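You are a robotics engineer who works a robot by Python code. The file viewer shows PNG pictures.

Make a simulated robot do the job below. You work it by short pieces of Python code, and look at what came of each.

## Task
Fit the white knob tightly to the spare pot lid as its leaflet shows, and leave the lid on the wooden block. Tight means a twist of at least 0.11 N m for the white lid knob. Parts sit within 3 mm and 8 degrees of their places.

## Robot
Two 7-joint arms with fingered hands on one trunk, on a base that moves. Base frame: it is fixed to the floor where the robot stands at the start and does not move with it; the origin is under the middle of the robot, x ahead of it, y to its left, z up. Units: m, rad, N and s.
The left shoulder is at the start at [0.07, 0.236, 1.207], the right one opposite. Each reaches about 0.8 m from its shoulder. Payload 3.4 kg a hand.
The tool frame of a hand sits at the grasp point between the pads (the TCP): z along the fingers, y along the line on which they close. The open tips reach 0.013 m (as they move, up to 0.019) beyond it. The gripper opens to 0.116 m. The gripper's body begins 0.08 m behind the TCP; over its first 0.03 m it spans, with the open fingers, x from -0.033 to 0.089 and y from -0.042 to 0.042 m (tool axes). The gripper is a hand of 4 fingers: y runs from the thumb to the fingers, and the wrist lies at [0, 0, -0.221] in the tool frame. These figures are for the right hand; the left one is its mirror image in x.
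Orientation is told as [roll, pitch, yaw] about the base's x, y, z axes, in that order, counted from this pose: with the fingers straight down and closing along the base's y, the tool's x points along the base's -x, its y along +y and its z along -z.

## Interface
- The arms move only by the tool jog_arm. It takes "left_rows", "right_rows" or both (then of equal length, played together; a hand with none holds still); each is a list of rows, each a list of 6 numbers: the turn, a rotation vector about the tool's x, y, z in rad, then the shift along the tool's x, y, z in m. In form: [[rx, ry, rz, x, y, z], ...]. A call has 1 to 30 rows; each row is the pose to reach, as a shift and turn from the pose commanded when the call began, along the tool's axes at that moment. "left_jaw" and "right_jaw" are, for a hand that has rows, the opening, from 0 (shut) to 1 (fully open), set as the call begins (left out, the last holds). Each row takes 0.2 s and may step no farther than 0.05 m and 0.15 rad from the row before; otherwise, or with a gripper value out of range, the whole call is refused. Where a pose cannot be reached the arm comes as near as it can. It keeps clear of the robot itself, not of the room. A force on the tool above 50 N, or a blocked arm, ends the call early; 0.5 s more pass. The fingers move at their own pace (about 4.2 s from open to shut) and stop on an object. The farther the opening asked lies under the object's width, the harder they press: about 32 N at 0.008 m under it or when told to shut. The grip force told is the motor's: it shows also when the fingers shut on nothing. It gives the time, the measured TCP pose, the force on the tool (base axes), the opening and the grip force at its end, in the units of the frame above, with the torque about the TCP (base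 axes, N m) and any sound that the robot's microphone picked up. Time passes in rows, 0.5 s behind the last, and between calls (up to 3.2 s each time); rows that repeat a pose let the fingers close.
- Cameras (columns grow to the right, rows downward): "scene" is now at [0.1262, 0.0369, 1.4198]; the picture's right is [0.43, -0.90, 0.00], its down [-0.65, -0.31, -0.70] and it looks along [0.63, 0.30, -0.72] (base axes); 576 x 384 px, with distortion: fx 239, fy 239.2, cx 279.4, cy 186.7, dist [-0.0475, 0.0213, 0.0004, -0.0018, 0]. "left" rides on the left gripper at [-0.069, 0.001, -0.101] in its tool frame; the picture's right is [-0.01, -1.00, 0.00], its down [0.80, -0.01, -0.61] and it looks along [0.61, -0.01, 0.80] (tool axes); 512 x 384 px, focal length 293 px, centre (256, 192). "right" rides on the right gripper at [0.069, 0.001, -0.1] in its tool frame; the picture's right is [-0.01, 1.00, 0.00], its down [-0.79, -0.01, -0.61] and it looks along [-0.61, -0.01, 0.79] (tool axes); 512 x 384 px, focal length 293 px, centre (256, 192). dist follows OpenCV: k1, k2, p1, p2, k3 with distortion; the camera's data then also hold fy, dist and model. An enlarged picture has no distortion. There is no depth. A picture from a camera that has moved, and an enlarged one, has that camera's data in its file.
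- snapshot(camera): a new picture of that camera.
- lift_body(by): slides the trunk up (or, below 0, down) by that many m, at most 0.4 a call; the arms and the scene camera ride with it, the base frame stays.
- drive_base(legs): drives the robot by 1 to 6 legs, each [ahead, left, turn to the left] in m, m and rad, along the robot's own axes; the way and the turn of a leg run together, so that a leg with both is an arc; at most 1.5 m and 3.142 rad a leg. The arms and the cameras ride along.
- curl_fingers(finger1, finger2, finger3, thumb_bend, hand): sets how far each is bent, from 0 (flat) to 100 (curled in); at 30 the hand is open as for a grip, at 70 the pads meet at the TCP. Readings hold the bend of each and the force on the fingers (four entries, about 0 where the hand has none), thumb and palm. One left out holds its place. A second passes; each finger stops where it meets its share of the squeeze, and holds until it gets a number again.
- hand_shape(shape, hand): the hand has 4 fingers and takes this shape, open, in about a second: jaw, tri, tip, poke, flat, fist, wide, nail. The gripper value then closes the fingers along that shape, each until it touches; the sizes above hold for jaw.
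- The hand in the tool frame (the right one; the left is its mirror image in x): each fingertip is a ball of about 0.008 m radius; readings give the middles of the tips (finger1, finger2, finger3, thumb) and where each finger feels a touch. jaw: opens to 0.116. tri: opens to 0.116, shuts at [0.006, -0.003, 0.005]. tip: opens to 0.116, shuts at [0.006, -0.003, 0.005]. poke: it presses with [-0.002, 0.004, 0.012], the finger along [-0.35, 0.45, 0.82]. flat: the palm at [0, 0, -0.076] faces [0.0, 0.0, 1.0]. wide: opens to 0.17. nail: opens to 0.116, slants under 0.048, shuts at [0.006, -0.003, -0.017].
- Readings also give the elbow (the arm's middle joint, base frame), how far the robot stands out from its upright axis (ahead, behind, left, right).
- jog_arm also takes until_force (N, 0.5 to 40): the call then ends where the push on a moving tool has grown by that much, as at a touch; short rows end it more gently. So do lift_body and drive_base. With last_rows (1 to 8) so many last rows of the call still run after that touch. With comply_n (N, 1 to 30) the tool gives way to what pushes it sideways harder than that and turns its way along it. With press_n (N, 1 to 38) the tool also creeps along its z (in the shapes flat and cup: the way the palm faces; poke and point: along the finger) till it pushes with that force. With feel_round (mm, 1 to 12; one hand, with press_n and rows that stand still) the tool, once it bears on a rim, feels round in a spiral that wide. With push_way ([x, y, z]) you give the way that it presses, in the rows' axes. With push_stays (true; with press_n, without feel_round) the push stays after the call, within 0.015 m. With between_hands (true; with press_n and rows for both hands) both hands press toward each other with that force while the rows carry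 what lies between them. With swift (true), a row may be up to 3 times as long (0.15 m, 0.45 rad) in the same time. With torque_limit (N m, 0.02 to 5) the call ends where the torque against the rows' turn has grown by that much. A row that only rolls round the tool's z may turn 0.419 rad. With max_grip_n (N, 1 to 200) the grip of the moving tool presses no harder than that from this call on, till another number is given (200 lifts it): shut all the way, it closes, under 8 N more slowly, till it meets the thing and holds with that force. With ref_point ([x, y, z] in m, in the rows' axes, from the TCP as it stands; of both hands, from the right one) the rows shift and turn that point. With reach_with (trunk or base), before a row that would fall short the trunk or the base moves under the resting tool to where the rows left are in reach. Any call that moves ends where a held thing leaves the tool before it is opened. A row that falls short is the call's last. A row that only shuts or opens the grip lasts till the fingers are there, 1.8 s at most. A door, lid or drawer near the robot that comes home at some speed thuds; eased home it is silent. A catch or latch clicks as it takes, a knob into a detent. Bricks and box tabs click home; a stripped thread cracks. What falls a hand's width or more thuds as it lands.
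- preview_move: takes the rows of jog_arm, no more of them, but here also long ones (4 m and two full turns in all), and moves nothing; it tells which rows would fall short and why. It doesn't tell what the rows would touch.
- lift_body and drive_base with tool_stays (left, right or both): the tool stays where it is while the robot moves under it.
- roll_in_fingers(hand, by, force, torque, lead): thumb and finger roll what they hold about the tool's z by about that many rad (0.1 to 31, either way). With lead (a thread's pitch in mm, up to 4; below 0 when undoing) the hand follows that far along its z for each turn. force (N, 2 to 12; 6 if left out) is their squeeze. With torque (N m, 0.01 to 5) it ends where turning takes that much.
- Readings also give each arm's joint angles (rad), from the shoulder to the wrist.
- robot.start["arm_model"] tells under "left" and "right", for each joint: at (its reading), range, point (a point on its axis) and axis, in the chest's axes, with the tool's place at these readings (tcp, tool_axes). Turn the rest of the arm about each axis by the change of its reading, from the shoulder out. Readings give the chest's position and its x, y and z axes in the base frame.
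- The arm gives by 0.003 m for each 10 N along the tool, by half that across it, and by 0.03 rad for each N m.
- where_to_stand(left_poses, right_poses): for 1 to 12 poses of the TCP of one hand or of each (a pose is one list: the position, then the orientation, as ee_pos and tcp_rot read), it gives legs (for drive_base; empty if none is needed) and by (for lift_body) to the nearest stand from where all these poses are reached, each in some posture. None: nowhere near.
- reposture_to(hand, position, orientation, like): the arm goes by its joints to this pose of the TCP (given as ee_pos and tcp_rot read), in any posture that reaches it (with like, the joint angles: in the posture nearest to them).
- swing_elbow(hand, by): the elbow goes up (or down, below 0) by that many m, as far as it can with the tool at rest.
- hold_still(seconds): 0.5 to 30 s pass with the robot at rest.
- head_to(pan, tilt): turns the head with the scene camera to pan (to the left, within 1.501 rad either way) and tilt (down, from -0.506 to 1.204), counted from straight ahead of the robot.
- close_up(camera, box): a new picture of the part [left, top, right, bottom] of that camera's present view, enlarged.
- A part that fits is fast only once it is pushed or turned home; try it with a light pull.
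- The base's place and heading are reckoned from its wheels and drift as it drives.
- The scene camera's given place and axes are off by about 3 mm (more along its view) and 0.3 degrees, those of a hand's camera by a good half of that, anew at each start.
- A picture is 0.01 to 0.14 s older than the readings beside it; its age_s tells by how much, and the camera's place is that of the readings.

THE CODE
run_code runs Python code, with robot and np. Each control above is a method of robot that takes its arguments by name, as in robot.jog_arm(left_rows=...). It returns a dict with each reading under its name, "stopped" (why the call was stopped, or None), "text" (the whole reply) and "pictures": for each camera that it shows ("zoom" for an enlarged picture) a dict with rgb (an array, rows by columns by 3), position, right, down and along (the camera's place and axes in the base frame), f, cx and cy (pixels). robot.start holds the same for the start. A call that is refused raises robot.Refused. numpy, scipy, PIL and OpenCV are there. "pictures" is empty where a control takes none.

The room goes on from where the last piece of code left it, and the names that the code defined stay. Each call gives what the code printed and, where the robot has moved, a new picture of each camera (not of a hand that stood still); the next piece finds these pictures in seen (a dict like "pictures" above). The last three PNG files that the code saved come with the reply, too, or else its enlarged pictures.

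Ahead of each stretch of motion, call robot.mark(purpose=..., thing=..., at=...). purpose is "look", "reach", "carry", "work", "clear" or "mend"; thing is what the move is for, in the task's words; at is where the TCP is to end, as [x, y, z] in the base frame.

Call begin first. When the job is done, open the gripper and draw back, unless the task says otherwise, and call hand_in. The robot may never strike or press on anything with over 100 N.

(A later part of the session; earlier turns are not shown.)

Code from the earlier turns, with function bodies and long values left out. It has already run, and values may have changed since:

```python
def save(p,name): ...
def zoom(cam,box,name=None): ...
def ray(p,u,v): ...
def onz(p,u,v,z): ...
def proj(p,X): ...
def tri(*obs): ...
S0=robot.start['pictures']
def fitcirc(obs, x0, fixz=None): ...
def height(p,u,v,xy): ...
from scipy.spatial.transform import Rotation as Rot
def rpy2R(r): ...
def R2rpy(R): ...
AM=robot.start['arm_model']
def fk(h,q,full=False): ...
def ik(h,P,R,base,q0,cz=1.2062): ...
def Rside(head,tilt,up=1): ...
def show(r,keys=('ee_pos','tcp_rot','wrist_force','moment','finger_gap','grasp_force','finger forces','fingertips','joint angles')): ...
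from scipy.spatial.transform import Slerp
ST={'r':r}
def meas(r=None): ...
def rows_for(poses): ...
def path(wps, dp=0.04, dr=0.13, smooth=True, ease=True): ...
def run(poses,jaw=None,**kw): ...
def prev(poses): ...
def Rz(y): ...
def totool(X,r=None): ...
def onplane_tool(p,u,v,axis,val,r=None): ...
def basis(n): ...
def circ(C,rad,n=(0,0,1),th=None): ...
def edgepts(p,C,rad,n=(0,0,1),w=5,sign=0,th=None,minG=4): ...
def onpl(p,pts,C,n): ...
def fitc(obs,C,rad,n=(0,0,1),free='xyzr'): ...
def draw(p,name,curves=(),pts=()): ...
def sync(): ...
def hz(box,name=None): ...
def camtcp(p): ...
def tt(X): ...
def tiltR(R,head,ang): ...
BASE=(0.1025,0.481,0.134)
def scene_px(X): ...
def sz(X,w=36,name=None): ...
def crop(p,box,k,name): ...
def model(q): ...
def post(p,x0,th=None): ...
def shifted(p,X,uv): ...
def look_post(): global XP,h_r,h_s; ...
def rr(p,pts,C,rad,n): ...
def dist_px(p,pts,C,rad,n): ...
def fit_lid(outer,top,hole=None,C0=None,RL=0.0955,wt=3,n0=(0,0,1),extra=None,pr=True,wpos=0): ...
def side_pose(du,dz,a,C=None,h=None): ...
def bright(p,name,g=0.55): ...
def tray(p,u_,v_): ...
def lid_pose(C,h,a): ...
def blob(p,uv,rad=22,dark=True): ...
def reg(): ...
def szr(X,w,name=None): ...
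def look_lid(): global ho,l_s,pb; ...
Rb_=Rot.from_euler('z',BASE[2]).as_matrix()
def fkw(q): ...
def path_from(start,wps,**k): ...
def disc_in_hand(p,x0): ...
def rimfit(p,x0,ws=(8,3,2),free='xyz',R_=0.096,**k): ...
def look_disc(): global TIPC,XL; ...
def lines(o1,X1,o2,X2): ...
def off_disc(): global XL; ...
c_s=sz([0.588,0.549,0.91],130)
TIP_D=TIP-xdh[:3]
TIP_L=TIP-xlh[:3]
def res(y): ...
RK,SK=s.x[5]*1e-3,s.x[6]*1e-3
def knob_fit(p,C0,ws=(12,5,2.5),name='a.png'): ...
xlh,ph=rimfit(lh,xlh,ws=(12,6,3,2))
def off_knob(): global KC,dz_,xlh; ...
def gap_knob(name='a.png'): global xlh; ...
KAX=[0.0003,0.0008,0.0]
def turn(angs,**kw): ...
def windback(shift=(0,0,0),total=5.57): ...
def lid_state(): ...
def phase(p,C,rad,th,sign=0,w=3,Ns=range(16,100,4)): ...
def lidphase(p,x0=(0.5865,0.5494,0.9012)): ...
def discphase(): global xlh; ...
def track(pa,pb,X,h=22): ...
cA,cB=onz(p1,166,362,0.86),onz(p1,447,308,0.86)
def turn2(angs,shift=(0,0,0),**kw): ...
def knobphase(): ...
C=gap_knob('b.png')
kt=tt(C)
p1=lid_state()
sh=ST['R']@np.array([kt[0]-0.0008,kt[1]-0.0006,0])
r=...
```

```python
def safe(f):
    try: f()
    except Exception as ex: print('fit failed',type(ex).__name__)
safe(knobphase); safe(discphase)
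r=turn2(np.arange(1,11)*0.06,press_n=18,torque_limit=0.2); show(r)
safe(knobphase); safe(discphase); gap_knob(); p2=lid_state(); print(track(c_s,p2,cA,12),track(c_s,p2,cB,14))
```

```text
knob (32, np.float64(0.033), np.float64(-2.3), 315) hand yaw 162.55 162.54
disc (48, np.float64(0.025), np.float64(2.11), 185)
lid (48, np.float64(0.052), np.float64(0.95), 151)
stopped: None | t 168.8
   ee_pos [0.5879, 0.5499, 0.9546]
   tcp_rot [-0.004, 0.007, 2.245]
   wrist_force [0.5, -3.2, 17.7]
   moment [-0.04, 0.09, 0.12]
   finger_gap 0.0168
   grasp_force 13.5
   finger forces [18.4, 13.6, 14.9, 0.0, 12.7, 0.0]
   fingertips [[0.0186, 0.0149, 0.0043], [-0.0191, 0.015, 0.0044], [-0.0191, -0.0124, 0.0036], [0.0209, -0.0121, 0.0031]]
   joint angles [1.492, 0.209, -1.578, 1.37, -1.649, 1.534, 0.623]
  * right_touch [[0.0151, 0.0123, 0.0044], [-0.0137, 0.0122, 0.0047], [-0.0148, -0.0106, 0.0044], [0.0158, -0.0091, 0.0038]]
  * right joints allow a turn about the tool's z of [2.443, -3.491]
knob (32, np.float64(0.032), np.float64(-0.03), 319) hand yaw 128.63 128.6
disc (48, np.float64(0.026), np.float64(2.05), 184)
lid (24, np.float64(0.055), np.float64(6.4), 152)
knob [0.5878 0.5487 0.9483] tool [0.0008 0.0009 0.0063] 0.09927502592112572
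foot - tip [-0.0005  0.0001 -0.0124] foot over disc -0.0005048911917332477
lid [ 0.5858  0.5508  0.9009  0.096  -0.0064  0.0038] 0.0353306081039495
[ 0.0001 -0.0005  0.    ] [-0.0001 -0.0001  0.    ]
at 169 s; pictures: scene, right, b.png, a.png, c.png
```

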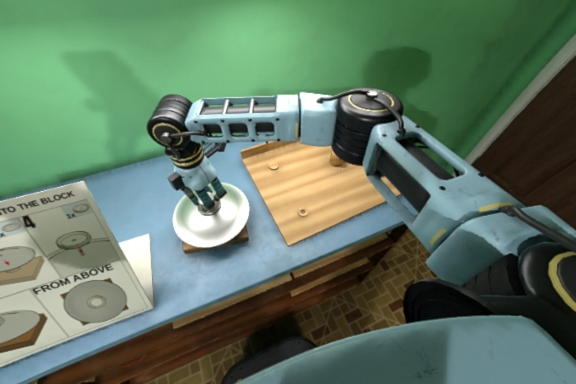

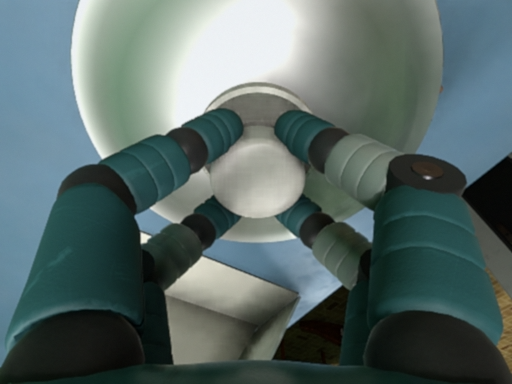

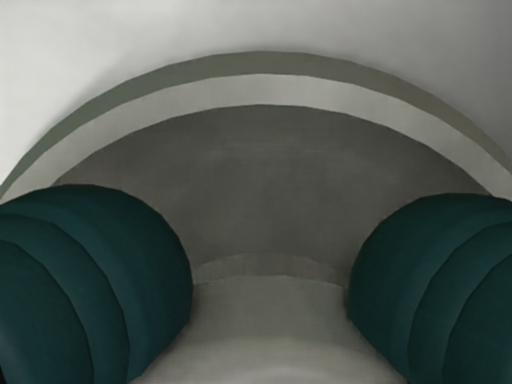

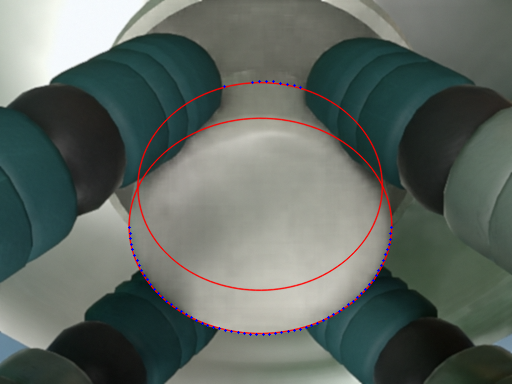

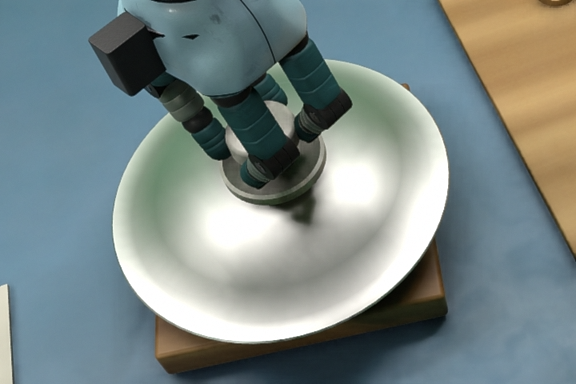

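```python
LOG=[r]
def extra(r): return [l for l in r['text'].split('\n') if not l.startswith(('left_','right_','time','trunk','robot x','stands','chest','head pan','right joints'))]
print(extra(r))
def ph2():
    global xlh
    hx=np.arctan2(ST['R'][1,0],ST['R'][0,0]); out=[]
    k=hz([200,140,312,224],'a.png'); x=ST['P']+ST['R']@[0.0005,0.0005,-0.0045]; th=hx+np.radians(np.arange(100,260,0.5))
    for w in (14,5):
        pts=edgepts(k,x,RK,w=w,minG=2,th=th[::4]); x,e=fitc([(k,pts)],x,RK,free='xyz')
    out.append(phase(k,x,RK,th,0,w=2.5,Ns=[32])[1:3])
    h1=hz([206,72,306,147],'b.png')
    x,e=fitc([(h1,[(2,182),(60,130),(150,89),(255,74),(350,87),(440,127),(505,185)])],xlh[:3]+TIP_L-TIP_D,0.029,free='xy')
    for w in (12,5):
        pts=edgepts(h1,x,0.029,w=w,sign=-1,minG=2,th=hx+np.radians(np.arange(-50,50,2))); x,e=fitc([(h1,pts)],x,0.029,free='xy')
    out.append(phase(h1,x,0.029,hx+np.radians(np.arange(-50,50,0.5)),-1,Ns=[48])[1:3])
    print('   yaw',np.degrees(R2rpy(ST['R'])[2]).round(2),'knob',np.array(out[0]),'disc',np.array(out[1]))
for i in range(3):
    r=turn2([0.0,0.02,0.045] if i==0 else [0.045],(0,-0.0005,0) if i==0 else (0,0,0),press_n=28,torque_limit=0.12); LOG.append(r)
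    print(r['stopped'],r['right_wrist_force'],r['right_moment'],r['right_finger forces'],r['right_ee_pos'],extra(r)); safe(ph2)
    if r['stopped'] or r['right_moment'][2]>0.19: break
```

```text
[]
None [2.2, -2.0, 26.7] [-0.03, 0.06, 0.18] [20.3, 14.6, 18.0, 0.0, 14.0, 0.0] [0.5876, 0.5495, 0.9533] []
   yaw 126.17 knob [ 0.038 -2.06 ] disc [0.025 0.33 ]
None [1.6, -2.6, 26.9] [-0.07, 0.05, 0.17] [20.8, 14.6, 17.8, 0.1, 14.3, 0.0] [0.5876, 0.5495, 0.9532] []
   yaw 123.42 knob [ 0.036 -4.95 ] disc [ 0.026 -1.18 ]
None [0.7, -3.8, 27.1] [-0.06, 0.06, 0.14] [21.9, 14.6, 17.7, 0.0, 14.2, 0.0] [0.5877, 0.5496, 0.9532] []
   yaw 120.95 knob [0.035 4.09 ] disc [ 0.026 -2.26 ]
at 171 s; pictures: scene, right, a.png, b.png
```

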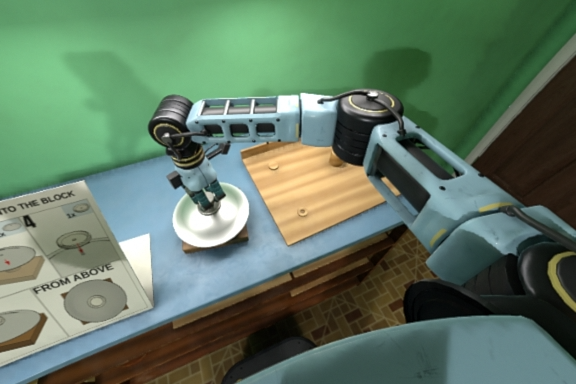

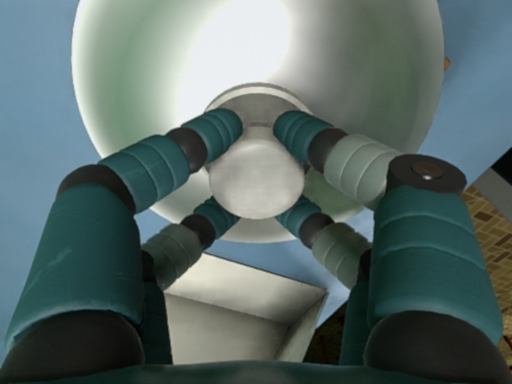

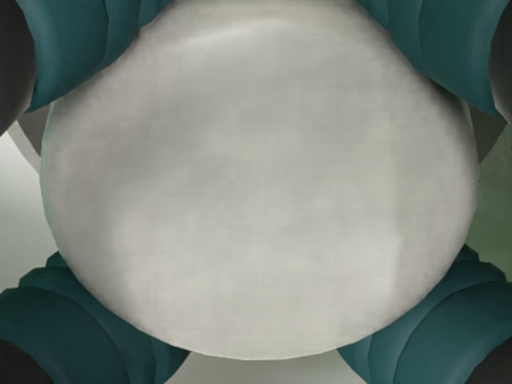

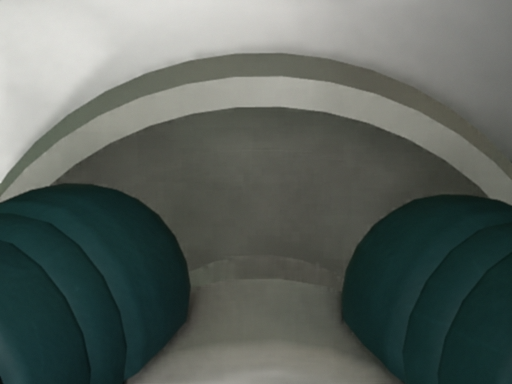

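```python
def lidph():
    global xlh
    hx=np.arctan2(ST['R'][1,0],ST['R'][0,0]); lh=hz([0,0,512,384]); xlh,_=rimfit(lh,xlh,ws=(10,5,2)); o=[]
    for box,th in (([370,0,470,130],np.arange(-130,-40,0.25)),([45,0,145,130],np.arange(40,130,0.25))):
        o.append(phase(hz(box),xlh,0.096,hx+np.radians(th),0,w=5,Ns=[72])[1:3])
    print('   lid',np.array(o).ravel())
safe(lidph)
for i in range(4):
    r=turn2([0.02,0.04],(0,-0.0009,0) if i==0 else (0,0,0),press_n=28,torque_limit=0.1); LOG.append(r)
    print(r['stopped'],r['right_wrist_force'],r['right_moment'],r['right_finger forces'],r['right_ee_pos'],extra(r)); safe(ph2); safe(lidph)
    if r['stopped'] or r['right_moment'][2]>0.21: break
```

```text
lid [0.016 1.5   0.038 1.51 ]
None [3.2, -1.9, 27.3] [-0.07, 0.02, 0.18] [20.9, 14.5, 18.8, 0.0, 14.5, 0.0] [0.5876, 0.5494, 0.9532] []
   yaw 118.83 knob [0.034 1.94 ] disc [0.024 3.31 ]
   lid [ 0.071 -0.08   0.036 -0.5  ]
None [1.7, -1.3, 27.7] [-0.01, 0.08, 0.17] [20.6, 14.7, 19.0, 0.0, 14.4, 0.0] [0.5876, 0.5494, 0.9531] []
   yaw 116.54 knob [ 0.033 -0.53 ] disc [0.025 1.41 ]
   lid [ 0.075 -2.37   0.037 -2.26 ]
None [2.3, -0.9, 26.3] [-0.01, 0.07, 0.16] [20.4, 14.6, 18.9, 0.1, 14.6, 0.0] [0.5876, 0.5494, 0.9531] []
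   yaw 114.19 knob [ 0.035 -2.84 ] disc [ 0.025 -0.88 ]
   lid [0.034 0.61  0.036 0.46 ]
None [-0.1, -0.8, 26.3] [-0.04, 0.1, 0.16] [20.6, 15.3, 18.8, 0.0, 14.1, 0.0] [0.5877, 0.5493, 0.9531] []
   yaw 111.96 knob [ 0.034 -5.   ] disc [ 0.025 -3.23 ]
   lid [ 0.051 -2.04   0.038 -1.9  ]
at 174 s; pictures: scene, right, a.png, b.png
```

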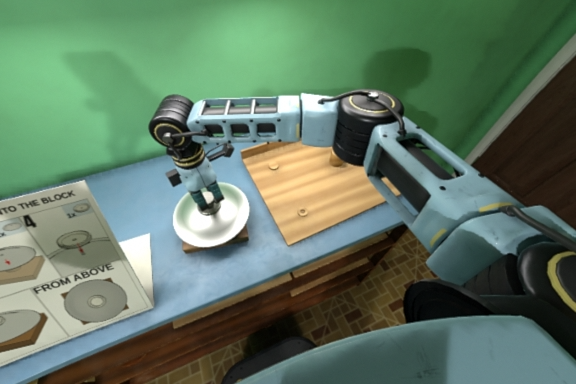

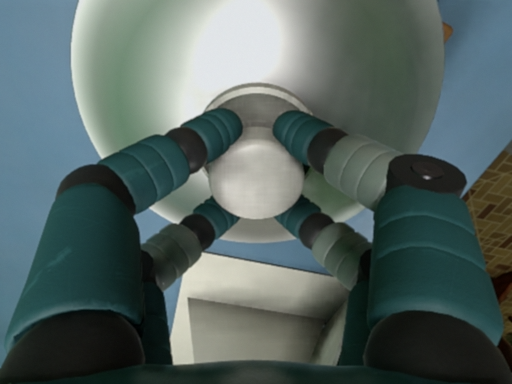

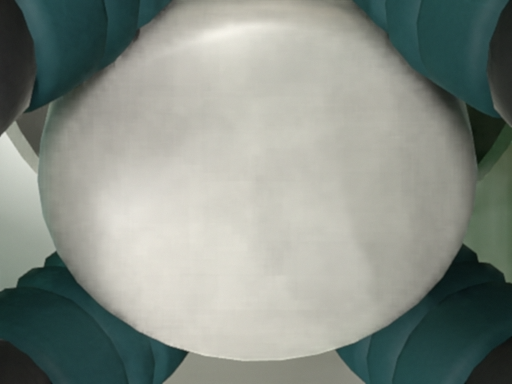

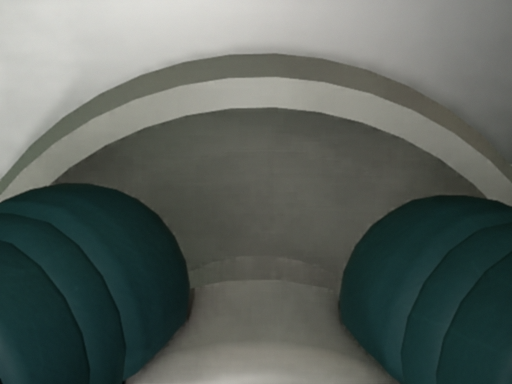

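```python
SL={'P':np.mean([x['left_ee_pos'] for x in LOG],0),'R':rpy2R(np.mean([x['left_tcp_rot'] for x in LOG],0))}; print(SL['P'])
def rows_l(poses): return [[float(x) for x in np.r_[Rot.from_matrix(SL['R'].T@R).as_rotvec(),SL['R'].T@(np.array(P)-SL['P'])]] for P,R in poses]
LCEN=np.array([0.5865,0.550,0.901])
def clear_leaflet(P,R):
    pts=[P+R@np.array(v) for v in [(sx*0.03,sy*0.074,z) for sx in(-1,1) for sy in(-1,1) for z in (0.013,-0.04)]+[(-0.095,0,-0.09),(0.075,0,-0.11),(0,0,-0.22)]]
    return min(max(0.41+(X[2]-0.845)*0.56-0.11*(X[1]-0.71)-X[0],0.71-X[1],X[2]-1.115) for X in pts)
PL={}
for upv in (1,-1):
    hl=np.radians(-8); ul=np.array([np.cos(hl),np.sin(hl),0]); RLf=Rside(hl,np.radians(16),upv)
    PREL=LCEN-ul*0.122+[0,0,0.007]-RLf@[0,0,0.0042]
    sl=Slerp([0,1],Rot.from_matrix([SL['R'],RLf]))
    ps=path_from((SL['P'],SL['R']),[((0.39,0.72,1.09),sl(0.4).as_matrix()),((0.43,0.59,0.965),sl(0.83).as_matrix()),(PREL,RLf)],dp=0.045,dr=0.135)
    q=np.array(r['left_joint angles']); print(upv,len(ps),'min clear',min(clear_leaflet(*p) for p in ps))
    for i,(P_,R_) in enumerate(ps):
        q,e,el=ik('left',P_,R_,BASE,q,cz=1.212)
        if i%3==0 or i==len(ps)-1: print(P_,q,round(e,3),el)
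    print(robot.preview_move(left_rows=rows_l(ps))['text']); PL[upv]=ps
```

```text
[0.3936 0.9698 1.194 ]
1 18 min clear 0.061561946869294004
[0.3932 0.9474 1.1847] [ 0.4094  1.9532 -0.0135  1.9205 -1.1228  1.7897 -1.3067] 0.0 [0.0946 0.9715 1.3177]
[0.3916 0.8352 1.138 ] [ 0.4748  1.9347  0.0397  2.4646 -1.2503  1.548  -1.0825] 0.0 [0.0892 0.9721 1.3136]
[0.39   0.723  1.0912] [-0.1751  2.564   0.7009  2.5133 -1.0846  1.1776 -0.8277] 0.295 [0.1871 0.8626 1.4448]
[0.4063 0.6671 1.0392] [-1.1519  2.5656  1.3317  2.5133 -1.7179  1.7422 -0.5393] 0.387 [0.35   0.8765 1.3066]
[0.423  0.6128 0.987 ] [-1.1519  2.5656  1.1248  2.5133 -2.0236  1.3681 -0.8554] 0.576 [0.351  0.8783 1.3011]
[0.4494 0.5762 0.9308] [-1.1519  2.5656  0.682   2.5133 -2.8623  0.9532 -0.9304] 0.615 [0.3504 0.8848 1.2903]
[0.4617 0.5675 0.9092] [-1.1519  2.5656  0.6739  2.5133 -2.8623  0.9312 -1.0624] 0.675 [0.3503 0.885  1.2902]
left hand would fall short: row 5, 6, 7, 8, 9, 10, 11, 12, 13, 14, 15, 16, 17, 18 (row 5: joint 4 at its end (1 is at the shoulder); short by 0.025 m and 0.07 rad; another posture of the arm reaches the last pose; with reach_with the robot looks for a place from which the rows are in reach)
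left fingertips at the last pose, as now bent (base frame): [[0.482, 0.545, 0.971], [0.487, 0.583, 0.971], [0.451, 0.588, 0.844], [0.446, 0.55, 0.844]]
-1 16 min clear 0.05596653112727168
[0.3932 0.9463 1.1843] [ 0.4208  1.9481 -0.0412  1.8805 -1.0707  1.7857 -1.2395] 0.0 [0.0942 0.9723 1.3157]
[0.3915 0.829  1.1354] [ 0.7727  2.045  -0.399   2.338  -0.9427  1.3327 -0.8154] 0.0 [0.0486 0.9598 1.3137]
[0.3914 0.7154 1.0856] [ 0.3325  1.9587 -0.0706  2.5133 -0.9787  1.0218 -0.371 ] 0.273 [0.1026 0.9726 1.3184]
[0.4116 0.6499 1.0226] [-0.3211  2.124   0.2075  2.5133 -1.1407  0.4651 -0.1177] 0.54 [0.1848 0.9591 1.3454]
[0.4334 0.5876 0.959 ] [-1.1519 -0.2968 -0.4674  2.5133 -2.7173  0.3414 -1.1937] 0.185 [-0.0676  0.6006  1.0837]
[0.4617 0.5675 0.9092] [-0.9975 -0.3183 -0.4244  2.2844 -2.6031  0.1987 -1.1138] 0.0 [-0.0431  0.5995  1.0511]
left hand would fall short: row 6, 7, 8, 9, 10, 11, 12, 13, 14, 15, 16 (row 6: joint 4 at its end (1 is at the shoulder); short by 0.035 m and 0.087 rad; another posture of the arm reaches the last pose; with reach_with the robot looks for a place from which the rows are in reach)
left fingertips at the last pose, as now bent (base frame): [[0.451, 0.588, 0.844], [0.446, 0.55, 0.844], [0.482, 0.545, 0.971], [0.487, 0.583, 0.971]]
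at 174 s; pictures: scene
```

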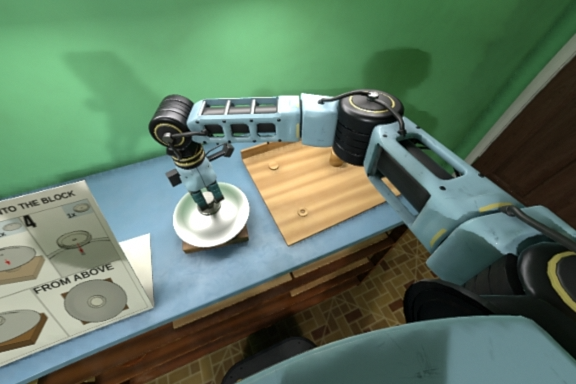

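```python
PL={}
for upv in (1,-1):
    hl=np.radians(8); ul=np.array([np.cos(hl),np.sin(hl),0]); RLf=Rside(hl,np.radians(22),upv)
    PREL=LCEN-ul*0.119+[0,0,0.005]-RLf@[0,0,0.0042]
    sl=Slerp([0,1],Rot.from_matrix([SL['R'],RLf]))
    ps=path_from((SL['P'],SL['R']),[((0.45,0.80,1.195),sl(0.03).as_matrix()),((0.455,0.66,1.14),sl(0.10).as_matrix()),((0.445,0.56,1.04),sl(0.42).as_matrix()),((0.455,0.535,0.95),sl(0.85).as_matrix()),(PREL,RLf)],dp=0.045,dr=0.135)
    q=np.array(r['left_joint angles']); print(upv,len(ps),'min clear',min(clear_leaflet(*p) for p in ps))
    for i,(P_,R_) in enumerate(ps):
        q,e,el=ik('left',P_,R_,BASE,q,cz=1.212)
        if i%3==0 or i==len(ps)-1: print(P_,q,round(e,3),el,'cam',P_+R_@[-0.09,0,-0.09])
    print(robot.preview_move(left_rows=rows_l(ps))['text']); PL[upv]=ps
```

```text
1 22 min clear 0.05761270901750265
[0.4017 0.9452 1.1942] [ 0.251   2.0049  0.1056  1.8359 -1.0545  1.7923 -1.2851] 0.0 [0.108  0.9662 1.3342] cam [0.4907 0.9564 1.2845]
[0.4427 0.8221 1.1949] [-0.057   2.2913  0.4145  1.9556 -0.8178  1.5473 -1.0491] 0.0 [0.1526 0.9227 1.4003] cam [0.5303 0.8287 1.2869]
[0.4535 0.7009 1.1561] [-0.2371  2.5656  0.6599  2.0893 -0.73    1.2848 -0.8063] 0.0 [0.2018 0.865  1.44  ] cam [0.5373 0.6961 1.2518]
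[0.4507 0.6174 1.0974] [-1.1519  2.5656  1.5414  2.2057 -1.4095  1.6975 -0.2917] 0.016 [0.3481 0.8756 1.3122] cam [0.5177 0.5801 1.199 ]
[0.4455 0.5587 1.0352] [-1.1519  2.5656  1.3565  2.4433 -1.7795  1.3604 -0.3641] 0.373 [0.3498 0.8763 1.3073] cam [0.4803 0.4852 1.1332]
[0.4503 0.5467 0.992 ] [-1.1519  2.5656  1.1442  2.5133 -2.1231  1.1958 -0.5693] 0.546 [0.351  0.8781 1.3016] cam [0.4459 0.4494 1.074 ]
[0.4554 0.5349 0.9484] [-1.1519  2.5656  0.8866  2.5133 -2.5389  0.9744 -0.7825] 0.723 [0.3512 0.8814 1.295 ] cam [0.4108 0.4296 1.0043]
[0.4648 0.5329 0.9076] [-1.1519  2.5656  0.7013  2.4995 -2.8623  0.8616 -0.8969] 0.844 [0.3505 0.8845 1.2908] cam [0.3947 0.4322 0.9413]
left hand would fall short: row 10, 11, 12, 13, 14, 15, 16, 17, 18, 19, 20, 21, 22 (row 10: joint 2 at its end (1 is at the shoulder); short by 0.012 m and 0.052 rad; another posture of the arm reaches the last pose; with reach_with the robot looks for a place from which the rows are in reach)
left fingertips at the last pose, as now bent (base frame): [[0.496, 0.518, 0.967], [0.491, 0.555, 0.967], [0.442, 0.549, 0.844], [0.447, 0.511, 0.844]]
-1 22 min clear 0.07916447067227278
[0.4018 0.9451 1.1942] [ 0.2534  2.0027  0.1026  1.8321 -1.0499  1.7923 -1.2761] 0.0 [0.1078 0.9665 1.3336] cam [0.4905 0.9582 1.2845]
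[0.4428 0.8218 1.1949] [-0.0427  2.269   0.3944  1.9483 -0.796   1.5378 -0.9976] 0.0 [0.1494 0.9268 1.396 ] cam [0.529  0.839  1.2869]
[0.4536 0.7004 1.1559] [-0.1809  2.4949  0.5762  2.1146 -0.6658  1.2042 -0.6738] 0.0 [0.186  0.8812 1.4327] cam [0.5329 0.7277 1.2516]
[0.4507 0.6171 1.0971] [-0.3156  2.5656  0.7381  2.3532 -0.9317  0.8056 -0.0242] 0.0 [0.2184 0.8658 1.4345] cam [0.5049 0.6712 1.1987]
[0.4455 0.5586 1.0351] [-0.968   2.5656  1.1681  2.5133 -1.8916  1.084   1.1008] 0.035 [0.3309 0.8751 1.3423] cam [0.4589 0.6388 1.133 ]
[0.4503 0.5467 0.992 ] [-1.1519  2.5656  1.0773  2.5133 -2.2638  1.0753  1.4919] 0.264 [0.3512 0.8789 1.2999] cam [0.4194 0.6391 1.0738]
[0.4554 0.5349 0.9484] [-1.1519  2.5656  0.7997  2.5133 -2.7533  0.8968  1.9896] 0.569 [0.3509 0.8828 1.293 ] cam [0.3836 0.624  1.0042]
[0.4648 0.5329 0.9076] [-1.1519  2.5656  0.7013  2.4996 -2.8623  0.8614  2.2446] 0.844 [0.3505 0.8845 1.2908] cam [0.3696 0.6104 0.9413]
left hand would fall short: row 13, 14, 15, 16, 17, 18, 19, 20, 21, 22 (row 13: joint 2, 4 at its end (1 is at the shoulder); short by 0.006 m and 0.035 rad; another posture of the arm reaches the last pose; with reach_with the robot looks for a place from which the rows are in reach)
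left fingertips at the last pose, as now bent (base frame): [[0.442, 0.549, 0.844], [0.447, 0.511, 0.844], [0.496, 0.518, 0.967], [0.491, 0.555, 0.967]]
at 174 s; pictures: scene
```

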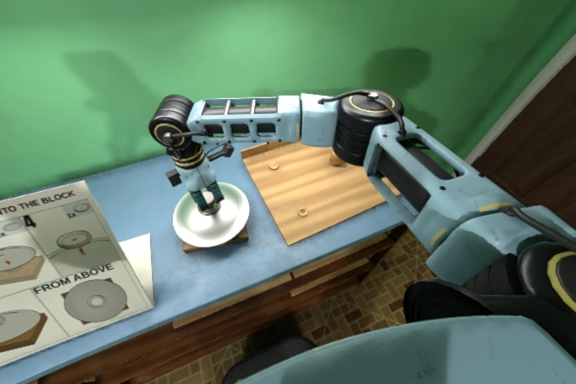

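```python
cb2=np.array([BASE[0]+0.005,BASE[1],1.212])
def fkl(q): p,R_,pts=fk('left',q,True); return Rb_@p+cb2,Rb_@R_,[Rb_@x+cb2 for x in pts]
q0=np.array(r['left_joint angles']); print(fkl(q0)[0]); rng=np.random.default_rng(0); rg=np.array(AM['left']['range'])
sols=[]
for upv in (1,-1):
    RLf=Rside(hl,np.radians(22),upv); PREL=LCEN-ul*0.119+[0,0,0.005]-RLf@[0,0,0.0042]
    for k in range(40):
        seed=np.r_[rng.uniform(0,1.6),rng.uniform(0.2,1.6),rng.uniform(-2.4,-0.5),2.1,rng.uniform(-2.5,2.5),rng.choice([-1,1.]),rng.uniform(-2.8,2.8)]
        q,e,el=ik('left',PREL,RLf,BASE,seed,cz=1.212)
        if e<0.003 and (q-rg[:,0]).min()>0.15 and (rg[:,1]-q).min()>0.15: sols.append((np.linalg.norm(q-q0),upv,q,el))
sols.sort(key=lambda s:s[0])
for upv in (1,-1):
    for s in [s for s in sols if s[1]==upv][:5]: print(round(s[0],2),s[1],s[2],s[3])
```

```text
[0.3974 0.9653 1.1974]
3.94 1 [ 0.0216  0.3214 -1.2923  2.1218  2.1157  1.4541 -1.8862] [0.1489 0.784  0.9447]
3.97 1 [ 0.0959  0.3392 -1.3497  2.1218  2.1569  1.5103 -1.8506] [0.1663 0.7908 0.9474]
3.98 1 [ 0.1277  0.3456 -1.3746  2.1216  2.1746  1.5336 -1.8346] [0.1737 0.7933 0.9488]
4.26 1 [-0.7789 -0.1942 -0.7631  2.1215 -1.4798 -0.632   0.9534] [-0.0167  0.6279  1.0092]
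4.28 1 [-0.6863 -0.1026 -0.8091  2.1215 -1.4181 -0.7497  0.9762] [-0.0046  0.6534  0.9908]
3.71 -1 [-0.572  -0.0004 -0.8738  2.1215 -1.3483 -0.8875 -2.13  ] [0.0149 0.6828 0.9723]
3.91 -1 [-0.0921  0.285  -1.2057  2.1215 -1.0874 -1.3631 -1.9384] [0.1221 0.7713 0.9428]
3.94 -1 [-0.0539  0.2984 -1.2346  2.1214 -1.0669 -1.3945 -1.9211] [0.1311 0.7758 0.9432]
4.05 -1 [ 0.1246  0.3451 -1.372   2.1219 -0.9679 -1.5311 -1.8365] [0.173  0.7931 0.9487]
4.15 -1 [ 0.2478  0.3624 -1.4688  2.1215 -0.8966 -1.6174 -1.7726] [0.2014 0.8012 0.9558]
at 174 s; pictures: none, as the robot has not moved
```

```python
RLf=Rside(hl,np.radians(22),-1); PREL=LCEN-ul*0.119+[0,0,0.005]-RLf@[0,0,0.0042]
RLh=Rside(hl,np.radians(28),-1); HOVL=PREL+[-0.012,-0.002,0.045]
for seed in ([0.12,0.345,-1.37,2.12,-0.97,-1.53,-1.84],[-0.1,0.28,-1.2,2.12,-1.09,-1.36,-1.94]):
    q1,e,el=ik('left',HOVL,RLh,BASE,np.array(seed),cz=1.212); print(q1,e,el)
    for t in np.linspace(0,1,11):
        P_,R_,pts=fkl(q0+(q1-q0)*t); low=min((P_+R_@np.array([sx*0.03,sy*0.074,z]))[2] for sx in(-1,1) for sy in(-1,1) for z in (0.013,-0.04))
        print(P_,'z',R_[:,2],'leaflet',round(clear_leaflet(P_,R_),3),'low',round(low,3))
```

```text
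[ 0.1216  0.2756 -1.3291  2.2875 -0.8664 -1.6762 -2.0455] 5.036576839571941e-05 [0.1764 0.775  0.9448]
[0.3974 0.9653 1.1974] z [ 0.002   0.0016 -1.    ] leaflet 0.143 low 1.184
[0.4629 0.9283 1.1209] z [ 0.1994 -0.2416 -0.9497] leaflet 0.025 low 1.084
[0.5175 0.8733 1.0642] z [ 0.3784 -0.457  -0.8049] leaflet -0.067 low 1.008
[0.5597 0.8119 1.0279] z [ 0.5381 -0.5987 -0.5932] leaflet -0.127 low 0.958
[0.5886 0.7534 1.0079] z [ 0.6794 -0.6388 -0.3611] leaflet -0.123 low 0.931
[0.604  0.7032 0.9972] z [ 0.8017 -0.5753 -0.1623] leaflet -0.072 low 0.917
[0.6053 0.6618 0.9889] z [ 0.9007 -0.4324 -0.0426] leaflet -0.059 low 0.909
[0.5914 0.6265 0.9788] z [ 0.9673 -0.2522 -0.0271] leaflet -0.028 low 0.899
[0.5613 0.5937 0.9667] z [ 0.9903 -0.0802 -0.1134] leaflet 0.015 low 0.889
[0.5147 0.5613 0.9563] z [ 0.9603  0.0494 -0.2747] leaflet 0.07 low 0.881
[0.4528 0.5309 0.9526] z [ 0.8744  0.1229 -0.4694] leaflet 0.143 low 0.881
[-0.1084  0.2037 -1.1925  2.2875 -0.9929 -1.5033 -2.1742] 5.6921605645827116e-05 [0.1206 0.7489 0.9398]
[0.3974 0.9653 1.1974] z [ 0.002   0.0016 -1.    ] leaflet 0.143 low 1.184
[0.4598 0.929  1.1151] z [ 0.1747 -0.2359 -0.956 ] leaflet 0.024 low 1.08
[0.5094 0.8733 1.0504] z [ 0.3342 -0.4523 -0.8269] leaflet -0.068 low 0.996
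[0.546  0.809  1.0061] z [ 0.4832 -0.6051 -0.6328] leaflet -0.129 low 0.938
[0.5699 0.7459 0.9804] z [ 0.6239 -0.6645 -0.4114] leaflet -0.122 low 0.905
[0.5819 0.691  0.9682] z [ 0.7547 -0.6214 -0.2106] leaflet -0.066 low 0.889
[0.5821 0.6469 0.963 ] z [ 0.868  -0.4908 -0.076 ] leaflet -0.052 low 0.883
[0.5699 0.6125 0.9594] z [ 0.9507 -0.3077 -0.0389] leaflet -0.016 low 0.879
[0.5445 0.584  0.9552] z [ 0.9872 -0.1178 -0.1072] leaflet 0.023 low 0.876
[0.5053 0.5575 0.9515] z [ 0.9641  0.0355 -0.2634] leaflet 0.076 low 0.875
[0.4528 0.5309 0.9526] z [ 0.8744  0.1229 -0.4694] leaflet 0.143 low 0.881
at 174 s; pictures: none, as the robot has not moved
```

```python
hl=np.radians(10); ul=np.array([np.cos(hl),np.sin(hl),0])
RLf=tiltR(Rz(hl),hl,np.radians(28)); FT=np.array([-0.019,0,0.0045])   # middle of the two tips that touch
YT=0.026; DR=np.sqrt(0.1035**2-YT**2)
TOUCH=LCEN-ul*DR-RLf@FT; PREL=TOUCH-ul*0.014+[0,0,0.004]
sl=Slerp([0,1],Rot.from_matrix([SL['R'],RLf]))
MID=(np.array([0.40,0.90,1.10]),SL['R'])
psA=path_from((SL['P'],SL['R']),[MID]); q=q0.copy()
for P_,R_ in psA: q,e,el=ik('left',P_,R_,BASE,q,cz=1.212)
print('mid',q,el)
psB=path_from(MID,[((0.435,0.74,1.08),SL['R']),((0.44,0.60,1.01),sl(0.4).as_matrix()),(PREL+[-0.008,0.012,0.04],sl(0.9).as_matrix()),(PREL,RLf)])
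print('leaflet',min(clear_leaflet(*p) for p in psA+psB))
for seed in ([0.9,1.5,-0.8,2.2,-1.3,1.8,-1.3],[1.4,1.3,-1.3,2.2,-1.5,1.7,-1.3]):
    q,e,el=ik('left',*MID,BASE,np.array(seed),cz=1.212); print('swung',q,e,el)
    for i,(P_,R_) in enumerate(psB):
        q,e,el=ik('left',P_,R_,BASE,q,cz=1.212)
        if i%3==0 or i==len(psB)-1: print(P_,q,round(e,3),el)
for seed in ([0.9,1.5,-0.8,1.8,-1.3,1.9,-1.3],[1.6,1.3,-1.3,1.8,-1.5,1.9,-1.3]): print('here',ik('left',SL['P'],SL['R'],BASE,np.array(seed),cz=1.212))
```

```text
mid [ 0.3503  1.884  -0.1281  2.1273 -1.1923  1.6105 -1.0818] [0.1067 0.9807 1.2987]
leaflet 0.041475846163909647
swung [ 1.0265  1.5989 -0.6674  2.1274 -1.3576  1.866  -1.0032] 4.249302996186105e-05 [0.1263 0.9961 1.2272]
[0.405  0.8773 1.0972] [ 1.0372  1.5263 -0.6643  2.1634 -1.37    1.891  -0.9108] 0.0 [0.1433 0.997  1.2174]
[0.4298 0.7636 1.0829] [ 1.151   1.0938 -0.7837  2.24   -1.4604  2.0053 -0.4744] 0.0 [0.2498 0.9723 1.1734]
[0.438  0.6569 1.0384] [ 1.1581  0.7638 -1.0003  2.3287 -1.7261  1.9562 -0.1347] 0.0 [0.3207 0.9194 1.1416]
[0.4443 0.5648 0.9697] [ 1.1235  0.4601 -1.3564  2.3093 -2.2132  1.8956  0.1213] 0.0 [0.3629 0.849  1.1074]
[0.4555 0.5269 0.9001] [ 1.0643  0.3249 -1.6223  2.1695 -2.5636  1.7931  0.226 ] 0.0 [0.3669 0.8131 1.0818]
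swung [ 1.532   1.5896 -1.1661  2.1274 -1.3657  1.8792 -1.0002] 3.445973690356392e-05 [0.1276 0.9964 1.2236]
[0.405  0.8773 1.0972] [ 1.531   1.5407 -1.1678  2.1635 -1.3579  1.8704 -0.9153] 0.0 [0.1411 0.9968 1.223 ]
[0.4298 0.7636 1.0829] [ 1.5371  1.1982 -1.2084  2.24   -1.3663  1.8344 -0.5033] 0.0 [0.2338 0.9814 1.2193]
[0.438  0.6569 1.0384] [ 1.4958  0.8646 -1.328   2.3287 -1.5921  1.7257 -0.1136] 0.0 [0.3143 0.9369 1.2054]
[0.4443 0.5648 0.9697] [ 1.4188  0.4873 -1.58    2.3093 -2.0471  1.6898  0.2529] 0.0 [0.3791 0.8575 1.1745]
[0.4555 0.5269 0.9001] [ 1.323   0.2889 -1.8078  2.1695 -2.3895  1.6518  0.4075] 0.0 [0.3941 0.8076 1.1405]
here (array([ 0.3188,  1.9774,  0.0323,  1.787 , -1.0944,  1.8279, -1.3514]), np.float64(0.00027551672093817587), array([0.1022, 0.9694, 1.3255]))
here (array([ 0.3201,  1.9901,  0.022 ,  1.7871, -1.0853,  1.8175, -1.357 ]), np.float64(0.000500948635210553), array([0.1013, 0.968 , 1.3283]))
at 174 s; pictures: none, as the robot has not moved
```

```python
cands={'a':[((0.375,0.93,1.05),sl(0.1).as_matrix()),((0.375,0.84,0.965),sl(0.2).as_matrix()),((0.395,0.72,0.945),sl(0.25).as_matrix()),((0.425,0.60,0.935),sl(0.55).as_matrix()),(PREL,RLf)],
       'b':[((0.39,0.95,1.06),sl(0.0).as_matrix()),((0.41,0.85,1.01),sl(0.0).as_matrix()),((0.425,0.73,1.0),sl(0.0).as_matrix()),((0.43,0.60,0.96),sl(0.4).as_matrix()),(PREL,RLf)]}
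for k,w in cands.items():
    ps=path_from((SL['P'],SL['R']),w); q=q0.copy(); print(k,len(ps),'leaflet',min(clear_leaflet(*p) for p in ps))
    for i,(P_,R_) in enumerate(ps):
        q,e,el=ik('left',P_,R_,BASE,q,cz=1.212)
        if i%3==0 or i==len(ps)-1: print(P_,q,round(e,3),el)
    print(robot.preview_move(left_rows=rows_l(ps))['text'].split('\n')[0]); PL[k]=ps
```

```text
a 17 leaflet 0.02123078573292242
[0.3907 0.9637 1.1718] [ 0.4186  1.9516 -0.0887  1.8699 -1.1222  1.7818 -1.3192] 0.0 [0.0944 0.9725 1.3153]
[0.3764 0.9329 1.0606] [ 0.6104  2.0466 -0.5779  2.1984 -1.2183  1.3751 -1.2357] 0.0 [0.0654 0.964  1.3179]
[0.375  0.8536 0.9778] [ 0.4723  1.9004 -0.6294  2.4589 -1.5442  1.194  -0.8427] 0.0 [0.0951 0.9821 1.2882]
[0.3908 0.745  0.9492] [ 0.5552  1.2153 -0.7229  2.5133 -1.9387  1.697  -0.4395] 0.031 [0.1868 0.9801 1.1285]
[0.4169 0.6324 0.9377] [ 0.7031  0.691  -1.0531  2.4479 -2.3289  1.9399 -0.1668] 0.0 [0.2784 0.897  1.0495]
[0.4507 0.5383 0.9055] [ 0.7705  0.3497 -1.3753  2.212  -2.7395  1.9192 -0.0253] 0.0 [0.3222 0.8144 1.0257]
[0.4555 0.5269 0.9001] [ 0.7747  0.3102 -1.4129  2.1695 -2.7908  1.9066 -0.0086] 0.0 [0.3254 0.8039 1.024 ]
left hand would fall short: row 9, 10, 11 (row 9: joint 4 at its end (1 is at the shoulder); short by 0.01 m and 0.0 rad; another posture of the arm reaches the last pose; with reach_with the robot looks for a place from which the rows are in reach)
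b 17 leaflet 0.02447550456183034
[0.3929 0.9664 1.1712] [ 0.3847  1.9449 -0.0618  1.8507 -1.1284  1.7893 -1.3263] 0.0 [0.0982 0.9734 1.3149]
[0.3905 0.9473 1.0586] [ 0.4955  1.954  -0.468   2.0828 -1.2447  1.4598 -1.2567] 0.0 [0.0879 0.9753 1.3046]
[0.4106 0.8451 1.0096] [ 0.4547  1.4538 -0.356   2.2755 -1.5812  1.7152 -0.8202] 0.0 [0.1489 0.9958 1.1873]
[0.4249 0.7308 1.0001] [ 0.741   0.936  -0.6581  2.328  -1.79    2.0071 -0.4444] 0.0 [0.2496 0.9483 1.0985]
[0.4292 0.6205 0.9663] [ 0.8249  0.6039 -1.0168  2.3617 -2.1507  2.0071 -0.1421] 0.0 [0.3092 0.8811 1.0622]
[0.4519 0.537  0.9083] [ 0.8363  0.352  -1.4096  2.2068 -2.6757  1.903   0.022 ] 0.0 [0.3332 0.8163 1.038 ]
[0.4555 0.5269 0.9001] [ 0.8352  0.3181 -1.4564  2.1695 -2.74    1.887   0.0437] 0.0 [0.335  0.8072 1.0353]
every row is in reach
at 174 s; pictures: scene
```

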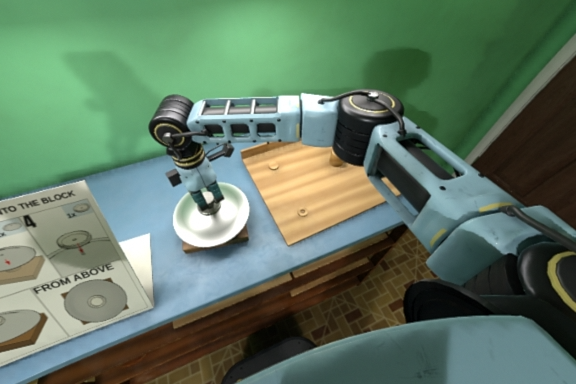

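```python
sc=robot.snapshot(camera='scene')['pictures']['scene']
TR,e=tri((sc,82,179),(S0['scene'],133,94)); BR=onz(sc,153,307,0.85); BL=onz(S0['scene'],47,163,0.85)+(BR-onz(S0['scene'],135,189,0.85)); B2=onz(sc,0,373,0.85)
print(TR,e,BR,BL,B2)
nL=np.cross(BL-BR,TR-BR); nL/=np.linalg.norm(nL); nL*=-np.sign(nL[0]); print(nL)
def clear2(P,R):
    pts=[P+R@np.array(v) for v in [(sx*0.028,sy*0.06,z) for sx in(-1,1) for sy in(-1,1) for z in (0.013,-0.04)]+[(-0.09,s*0.015,-0.08) for s in(-1,1)]]
    return min(max((X-BR)@nL,BR[1]-X[1],X[2]-TR[2]) for X in pts)
w=[((0.378,0.95,1.075),SL['R']),((0.398,0.85,1.025),SL['R']),((0.412,0.73,1.012),SL['R']),((0.425,0.60,0.965),sl(0.4).as_matrix()),(PREL,RLf)]
psL=path_from((SL['P'],SL['R']),w); print(np.round([clear2(*p) for p in PL['b']],3),np.round([clear2(*p) for p in psL],3))
print(robot.preview_move(left_rows=rows_l(psL))['text'])
```

```text
[0.5629 0.7292 1.1071] [np.float64(0.0016351578206708548), np.float64(0.0016351578206708973)] [0.4048 0.7064 0.85  ] [0.3581 1.1189 0.85  ] [0.3637 0.9728 0.85  ]
[-0.844  -0.0955  0.5277]
[0.123 0.104 0.083 0.065 0.053 0.042 0.032 0.029 0.027 0.025 0.027 0.024
 0.022 0.055 0.084 0.105 0.115] [0.125 0.107 0.092 0.079 0.068 0.056 0.049 0.047 0.044 0.043 0.04  0.034
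 0.029 0.058 0.085 0.106 0.115]
every row is in reach
left fingertips at the last pose, as now bent (base frame): [[0.463, 0.595, 0.904], [0.429, 0.589, 0.886], [0.452, 0.459, 0.886], [0.486, 0.465, 0.904]]
at 174 s; pictures: scene
```

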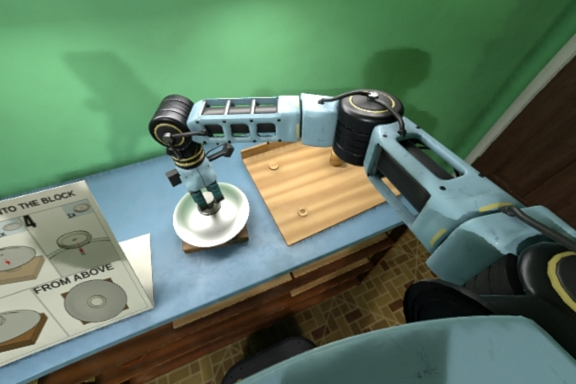

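```python
r=turn2([0]*4,press_n=4); print(r['right_wrist_force'],r['right_moment'],extra(r))
robot.mark(purpose='reach',thing='spare pot lid (to hold it still)',at=TOUCH.tolist())
def runl(poses,jaw=None,**kw):
    a=dict(left_rows=rows_l(poses),**kw)
    if jaw is not None: a['left_jaw']=jaw
    r=robot.jog_arm(**a); ST['r']=r
    if r['stopped']: SL['P']=np.array(r['left_ee_pos'])
    else: SL['P'],SL['R']=np.array(poses[-1][0]),poses[-1][1]
    return r
def showl(r):
    print('stopped',r['stopped'],extra(r))
    for k in ('ee_pos','tcp_rot','wrist_force','mean force','moment','finger forces','touch','joint angles'): print('  ',k,r.get('left_'+k),'|',r.get('right_'+k) if k not in('touch','joint angles') else '')
r=runl(psL,jaw=0.31); showl(r); print(r['left_fingertips'],r['chest position'])
lz=zoom('left',[0,0,512,384]); p2=lid_state()
xL,_=rimfit(lz,LCEN,ws=(14,7,3,2)); draw(lz,'a.png',[circ(xL,0.096)],_); print(xL)
```

```text
[0.2, 0.6, 5.7] [0.03, 0.03, 0.08] []
stopped None ["left joints allow a turn about the tool's z of: [3.84, -2.967]"]
   ee_pos [0.4562, 0.5262, 0.9022] | [0.5876, 0.5495, 0.9543]
   tcp_rot [0.0, -0.492, 0.176] | [-0.002, 0.002, 1.944]
   wrist_force [0.6, -0.5, 0.1] | [1.1, 2.4, 6.6]
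   mean force None | None
   moment [0.01, 0.0, 0.0] | [-0.02, 0.02, 0.02]
   finger forces [0.0, 0.0, 0.0, 0.0, 0.0, 0.0] | [15.0, 14.1, 15.1, 0.0, 11.9, 0.1]
   touch None | 
   joint angles [1.232, 0.288, -1.726, 2.157, -2.443, 1.723, 0.339] | 
[[-0.0193, 0.0261, 0.0051], [0.0186, 0.026, 0.0046], [0.0187, -0.0258, 0.0048], [-0.0193, -0.0263, 0.0047]] [0.1044, 0.4827, 1.2112]
lid [ 0.5859  0.5509  0.9008  0.096  -0.005  -0.0023] 0.044668787605754545
[0.588  0.5505 0.9003 0.096  0.     0.    ]
at 179 s; pictures: scene, left, c.png, a.png
```

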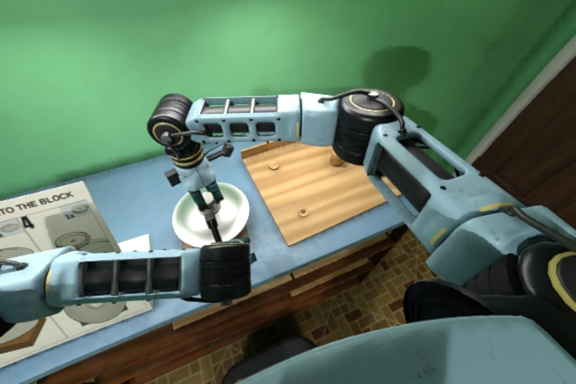

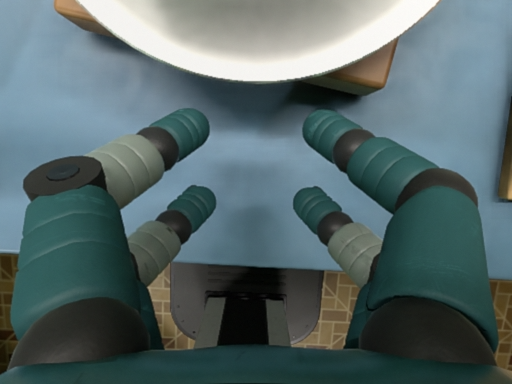

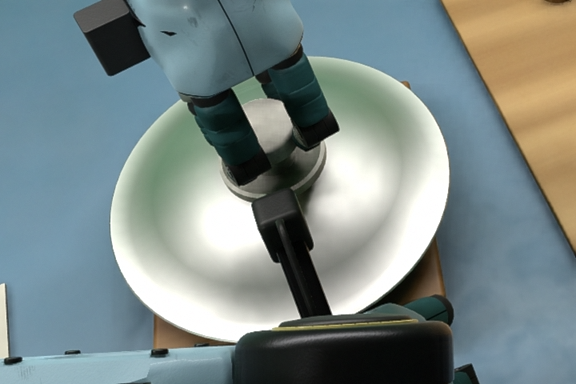

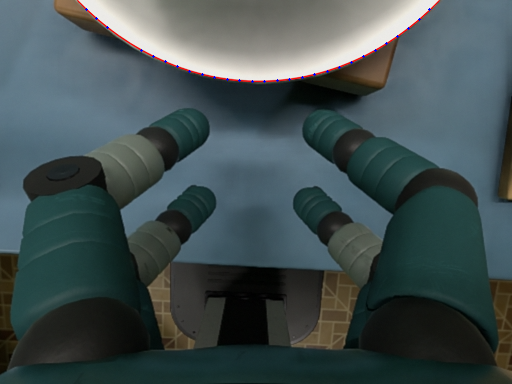

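```python
P0=SL['P']+[0,0,-0.007]+np.array([-ul[1],ul[0],0])*0.0008
r=runl([(P0+ul*d+[0,0,z],RLf) for d,z in ((0.004,0.002),(0.008,0),(0.012,0),(0.014,0),(0.016,0),(0.018,0),(0.020,0))],until_force=2.5); showl(r)
robot.mark(purpose='work',thing='spare pot lid (held still)',at=list(r['left_ee_pos']))
r=robot.jog_arm(left_rows=[[0,0,0,0,0,0]]*5,press_n=4,push_way=[float(x) for x in RLf.T@ul],push_stays=True); ST['r']=r; showl(r)
p2=lid_state(); lz=zoom('left',[130,60,390,200],'b.png')
```

```text
stopped stopped in row 7 (left hand): the force on the tool changed by as much as was asked; the commanded pose now lies on the row's line, as far along as the tool got ["left joints allow a turn about the tool's z of: [3.84, -3.142]", "stopped in row 7 (left hand): the force on the tool changed by as much as was asked; the commanded pose now lies on the row's line, as far along as the tool got"]
   ee_pos [0.4728, 0.5303, 0.8929] | [0.5875, 0.5497, 0.9545]
   tcp_rot [-0.001, -0.488, 0.175] | [-0.001, 0.004, 1.939]
   wrist_force [-1.2, 0.2, 0.3] | [-1.0, 1.2, 1.6]
   mean force None | None
   moment [-0.01, 0.04, 0.0] | [0.03, 0.03, -0.18]
   finger forces [0.3, 0.0, 0.1, 0.0, 1.6, 0.0] | [13.6, 15.7, 12.7, 0.1, 12.8, 0.1]
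   touch [[-0.0257, 0.0242, 0.0066], None, None, [-0.0256, -0.0246, 0.0073]] | 
   joint angles [1.232, 0.312, -1.731, 2.112, -2.452, 1.665, 0.297] | 
stopped None ["left joints allow a turn about the tool's z of: [3.84, -3.142]"]
   ee_pos [0.4726, 0.5305, 0.8925] | [0.5879, 0.5494, 0.9547]
   tcp_rot [-0.001, -0.488, 0.174] | [-0.003, 0.004, 1.938]
   wrist_force [-3.6, 0.2, -1.2] | [1.1, 1.1, 1.4]
   mean force [-2.95, -0.25, -0.77] | [-0.03, 1.47, 1.33]
   moment [0.01, 0.01, -0.02] | [0.05, 0.06, -0.23]
   finger forces [0.3, 0.0, 0.0, 0.0, 2.8, 0.1] | [12.2, 16.5, 12.0, 0.0, 14.9, 0.0]
   touch [[-0.0255, 0.024, 0.0067], None, None, [-0.0248, -0.0249, 0.0064]] | 
   joint angles [1.232, 0.312, -1.733, 2.112, -2.452, 1.662, 0.295] | 
lid [ 0.587   0.5505  0.9007  0.096  -0.0025  0.0003] 0.053899008808235394
at 183 s; pictures: scene, left, c.png, b.png
```

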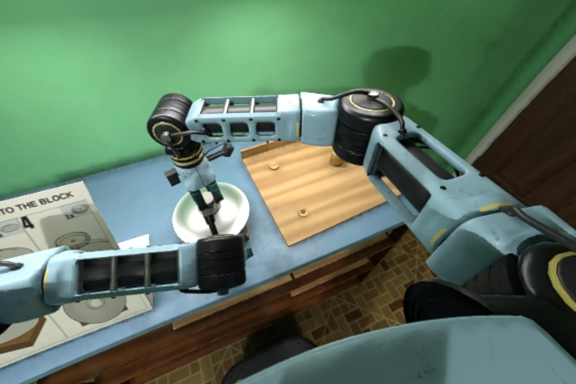

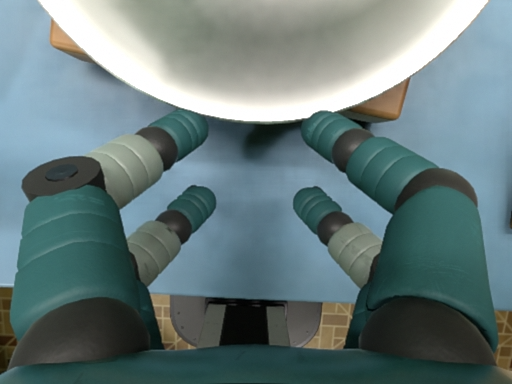

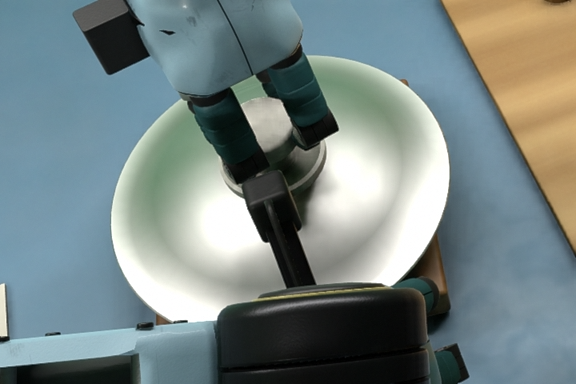

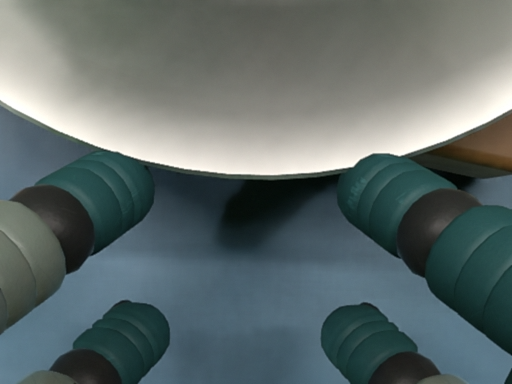

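```python
ST['P'],ST['R']=meas(r); safe(ph2); safe(lidph)
cC=onz(p1,407,84,0.872)
bc_=sz(cC,30,'a.png'); print(cC,proj(bc_,cC))
lzz=zoom('left',[0,0,512,384]); print(onz(lzz,399,117,0.872),onz(lzz,52,45,0.872))
rz=hz([0,0,512,384],'b.png')
gz=sz([0.52,0.54,1.02],80,'c.png')
```

```text
yaw 111.04 knob [0.033 0.97 ] disc [ 0.023 -1.68 ]
   lid [0.048 2.13  0.038 1.76 ]
[0.6636 0.4702 0.872 ] [288.8887 186.3313]
[0.5102 0.4702 0.872 ] [0.5124 0.632  0.872 ]
at 183 s; pictures: a.png, b.png, c.png
```

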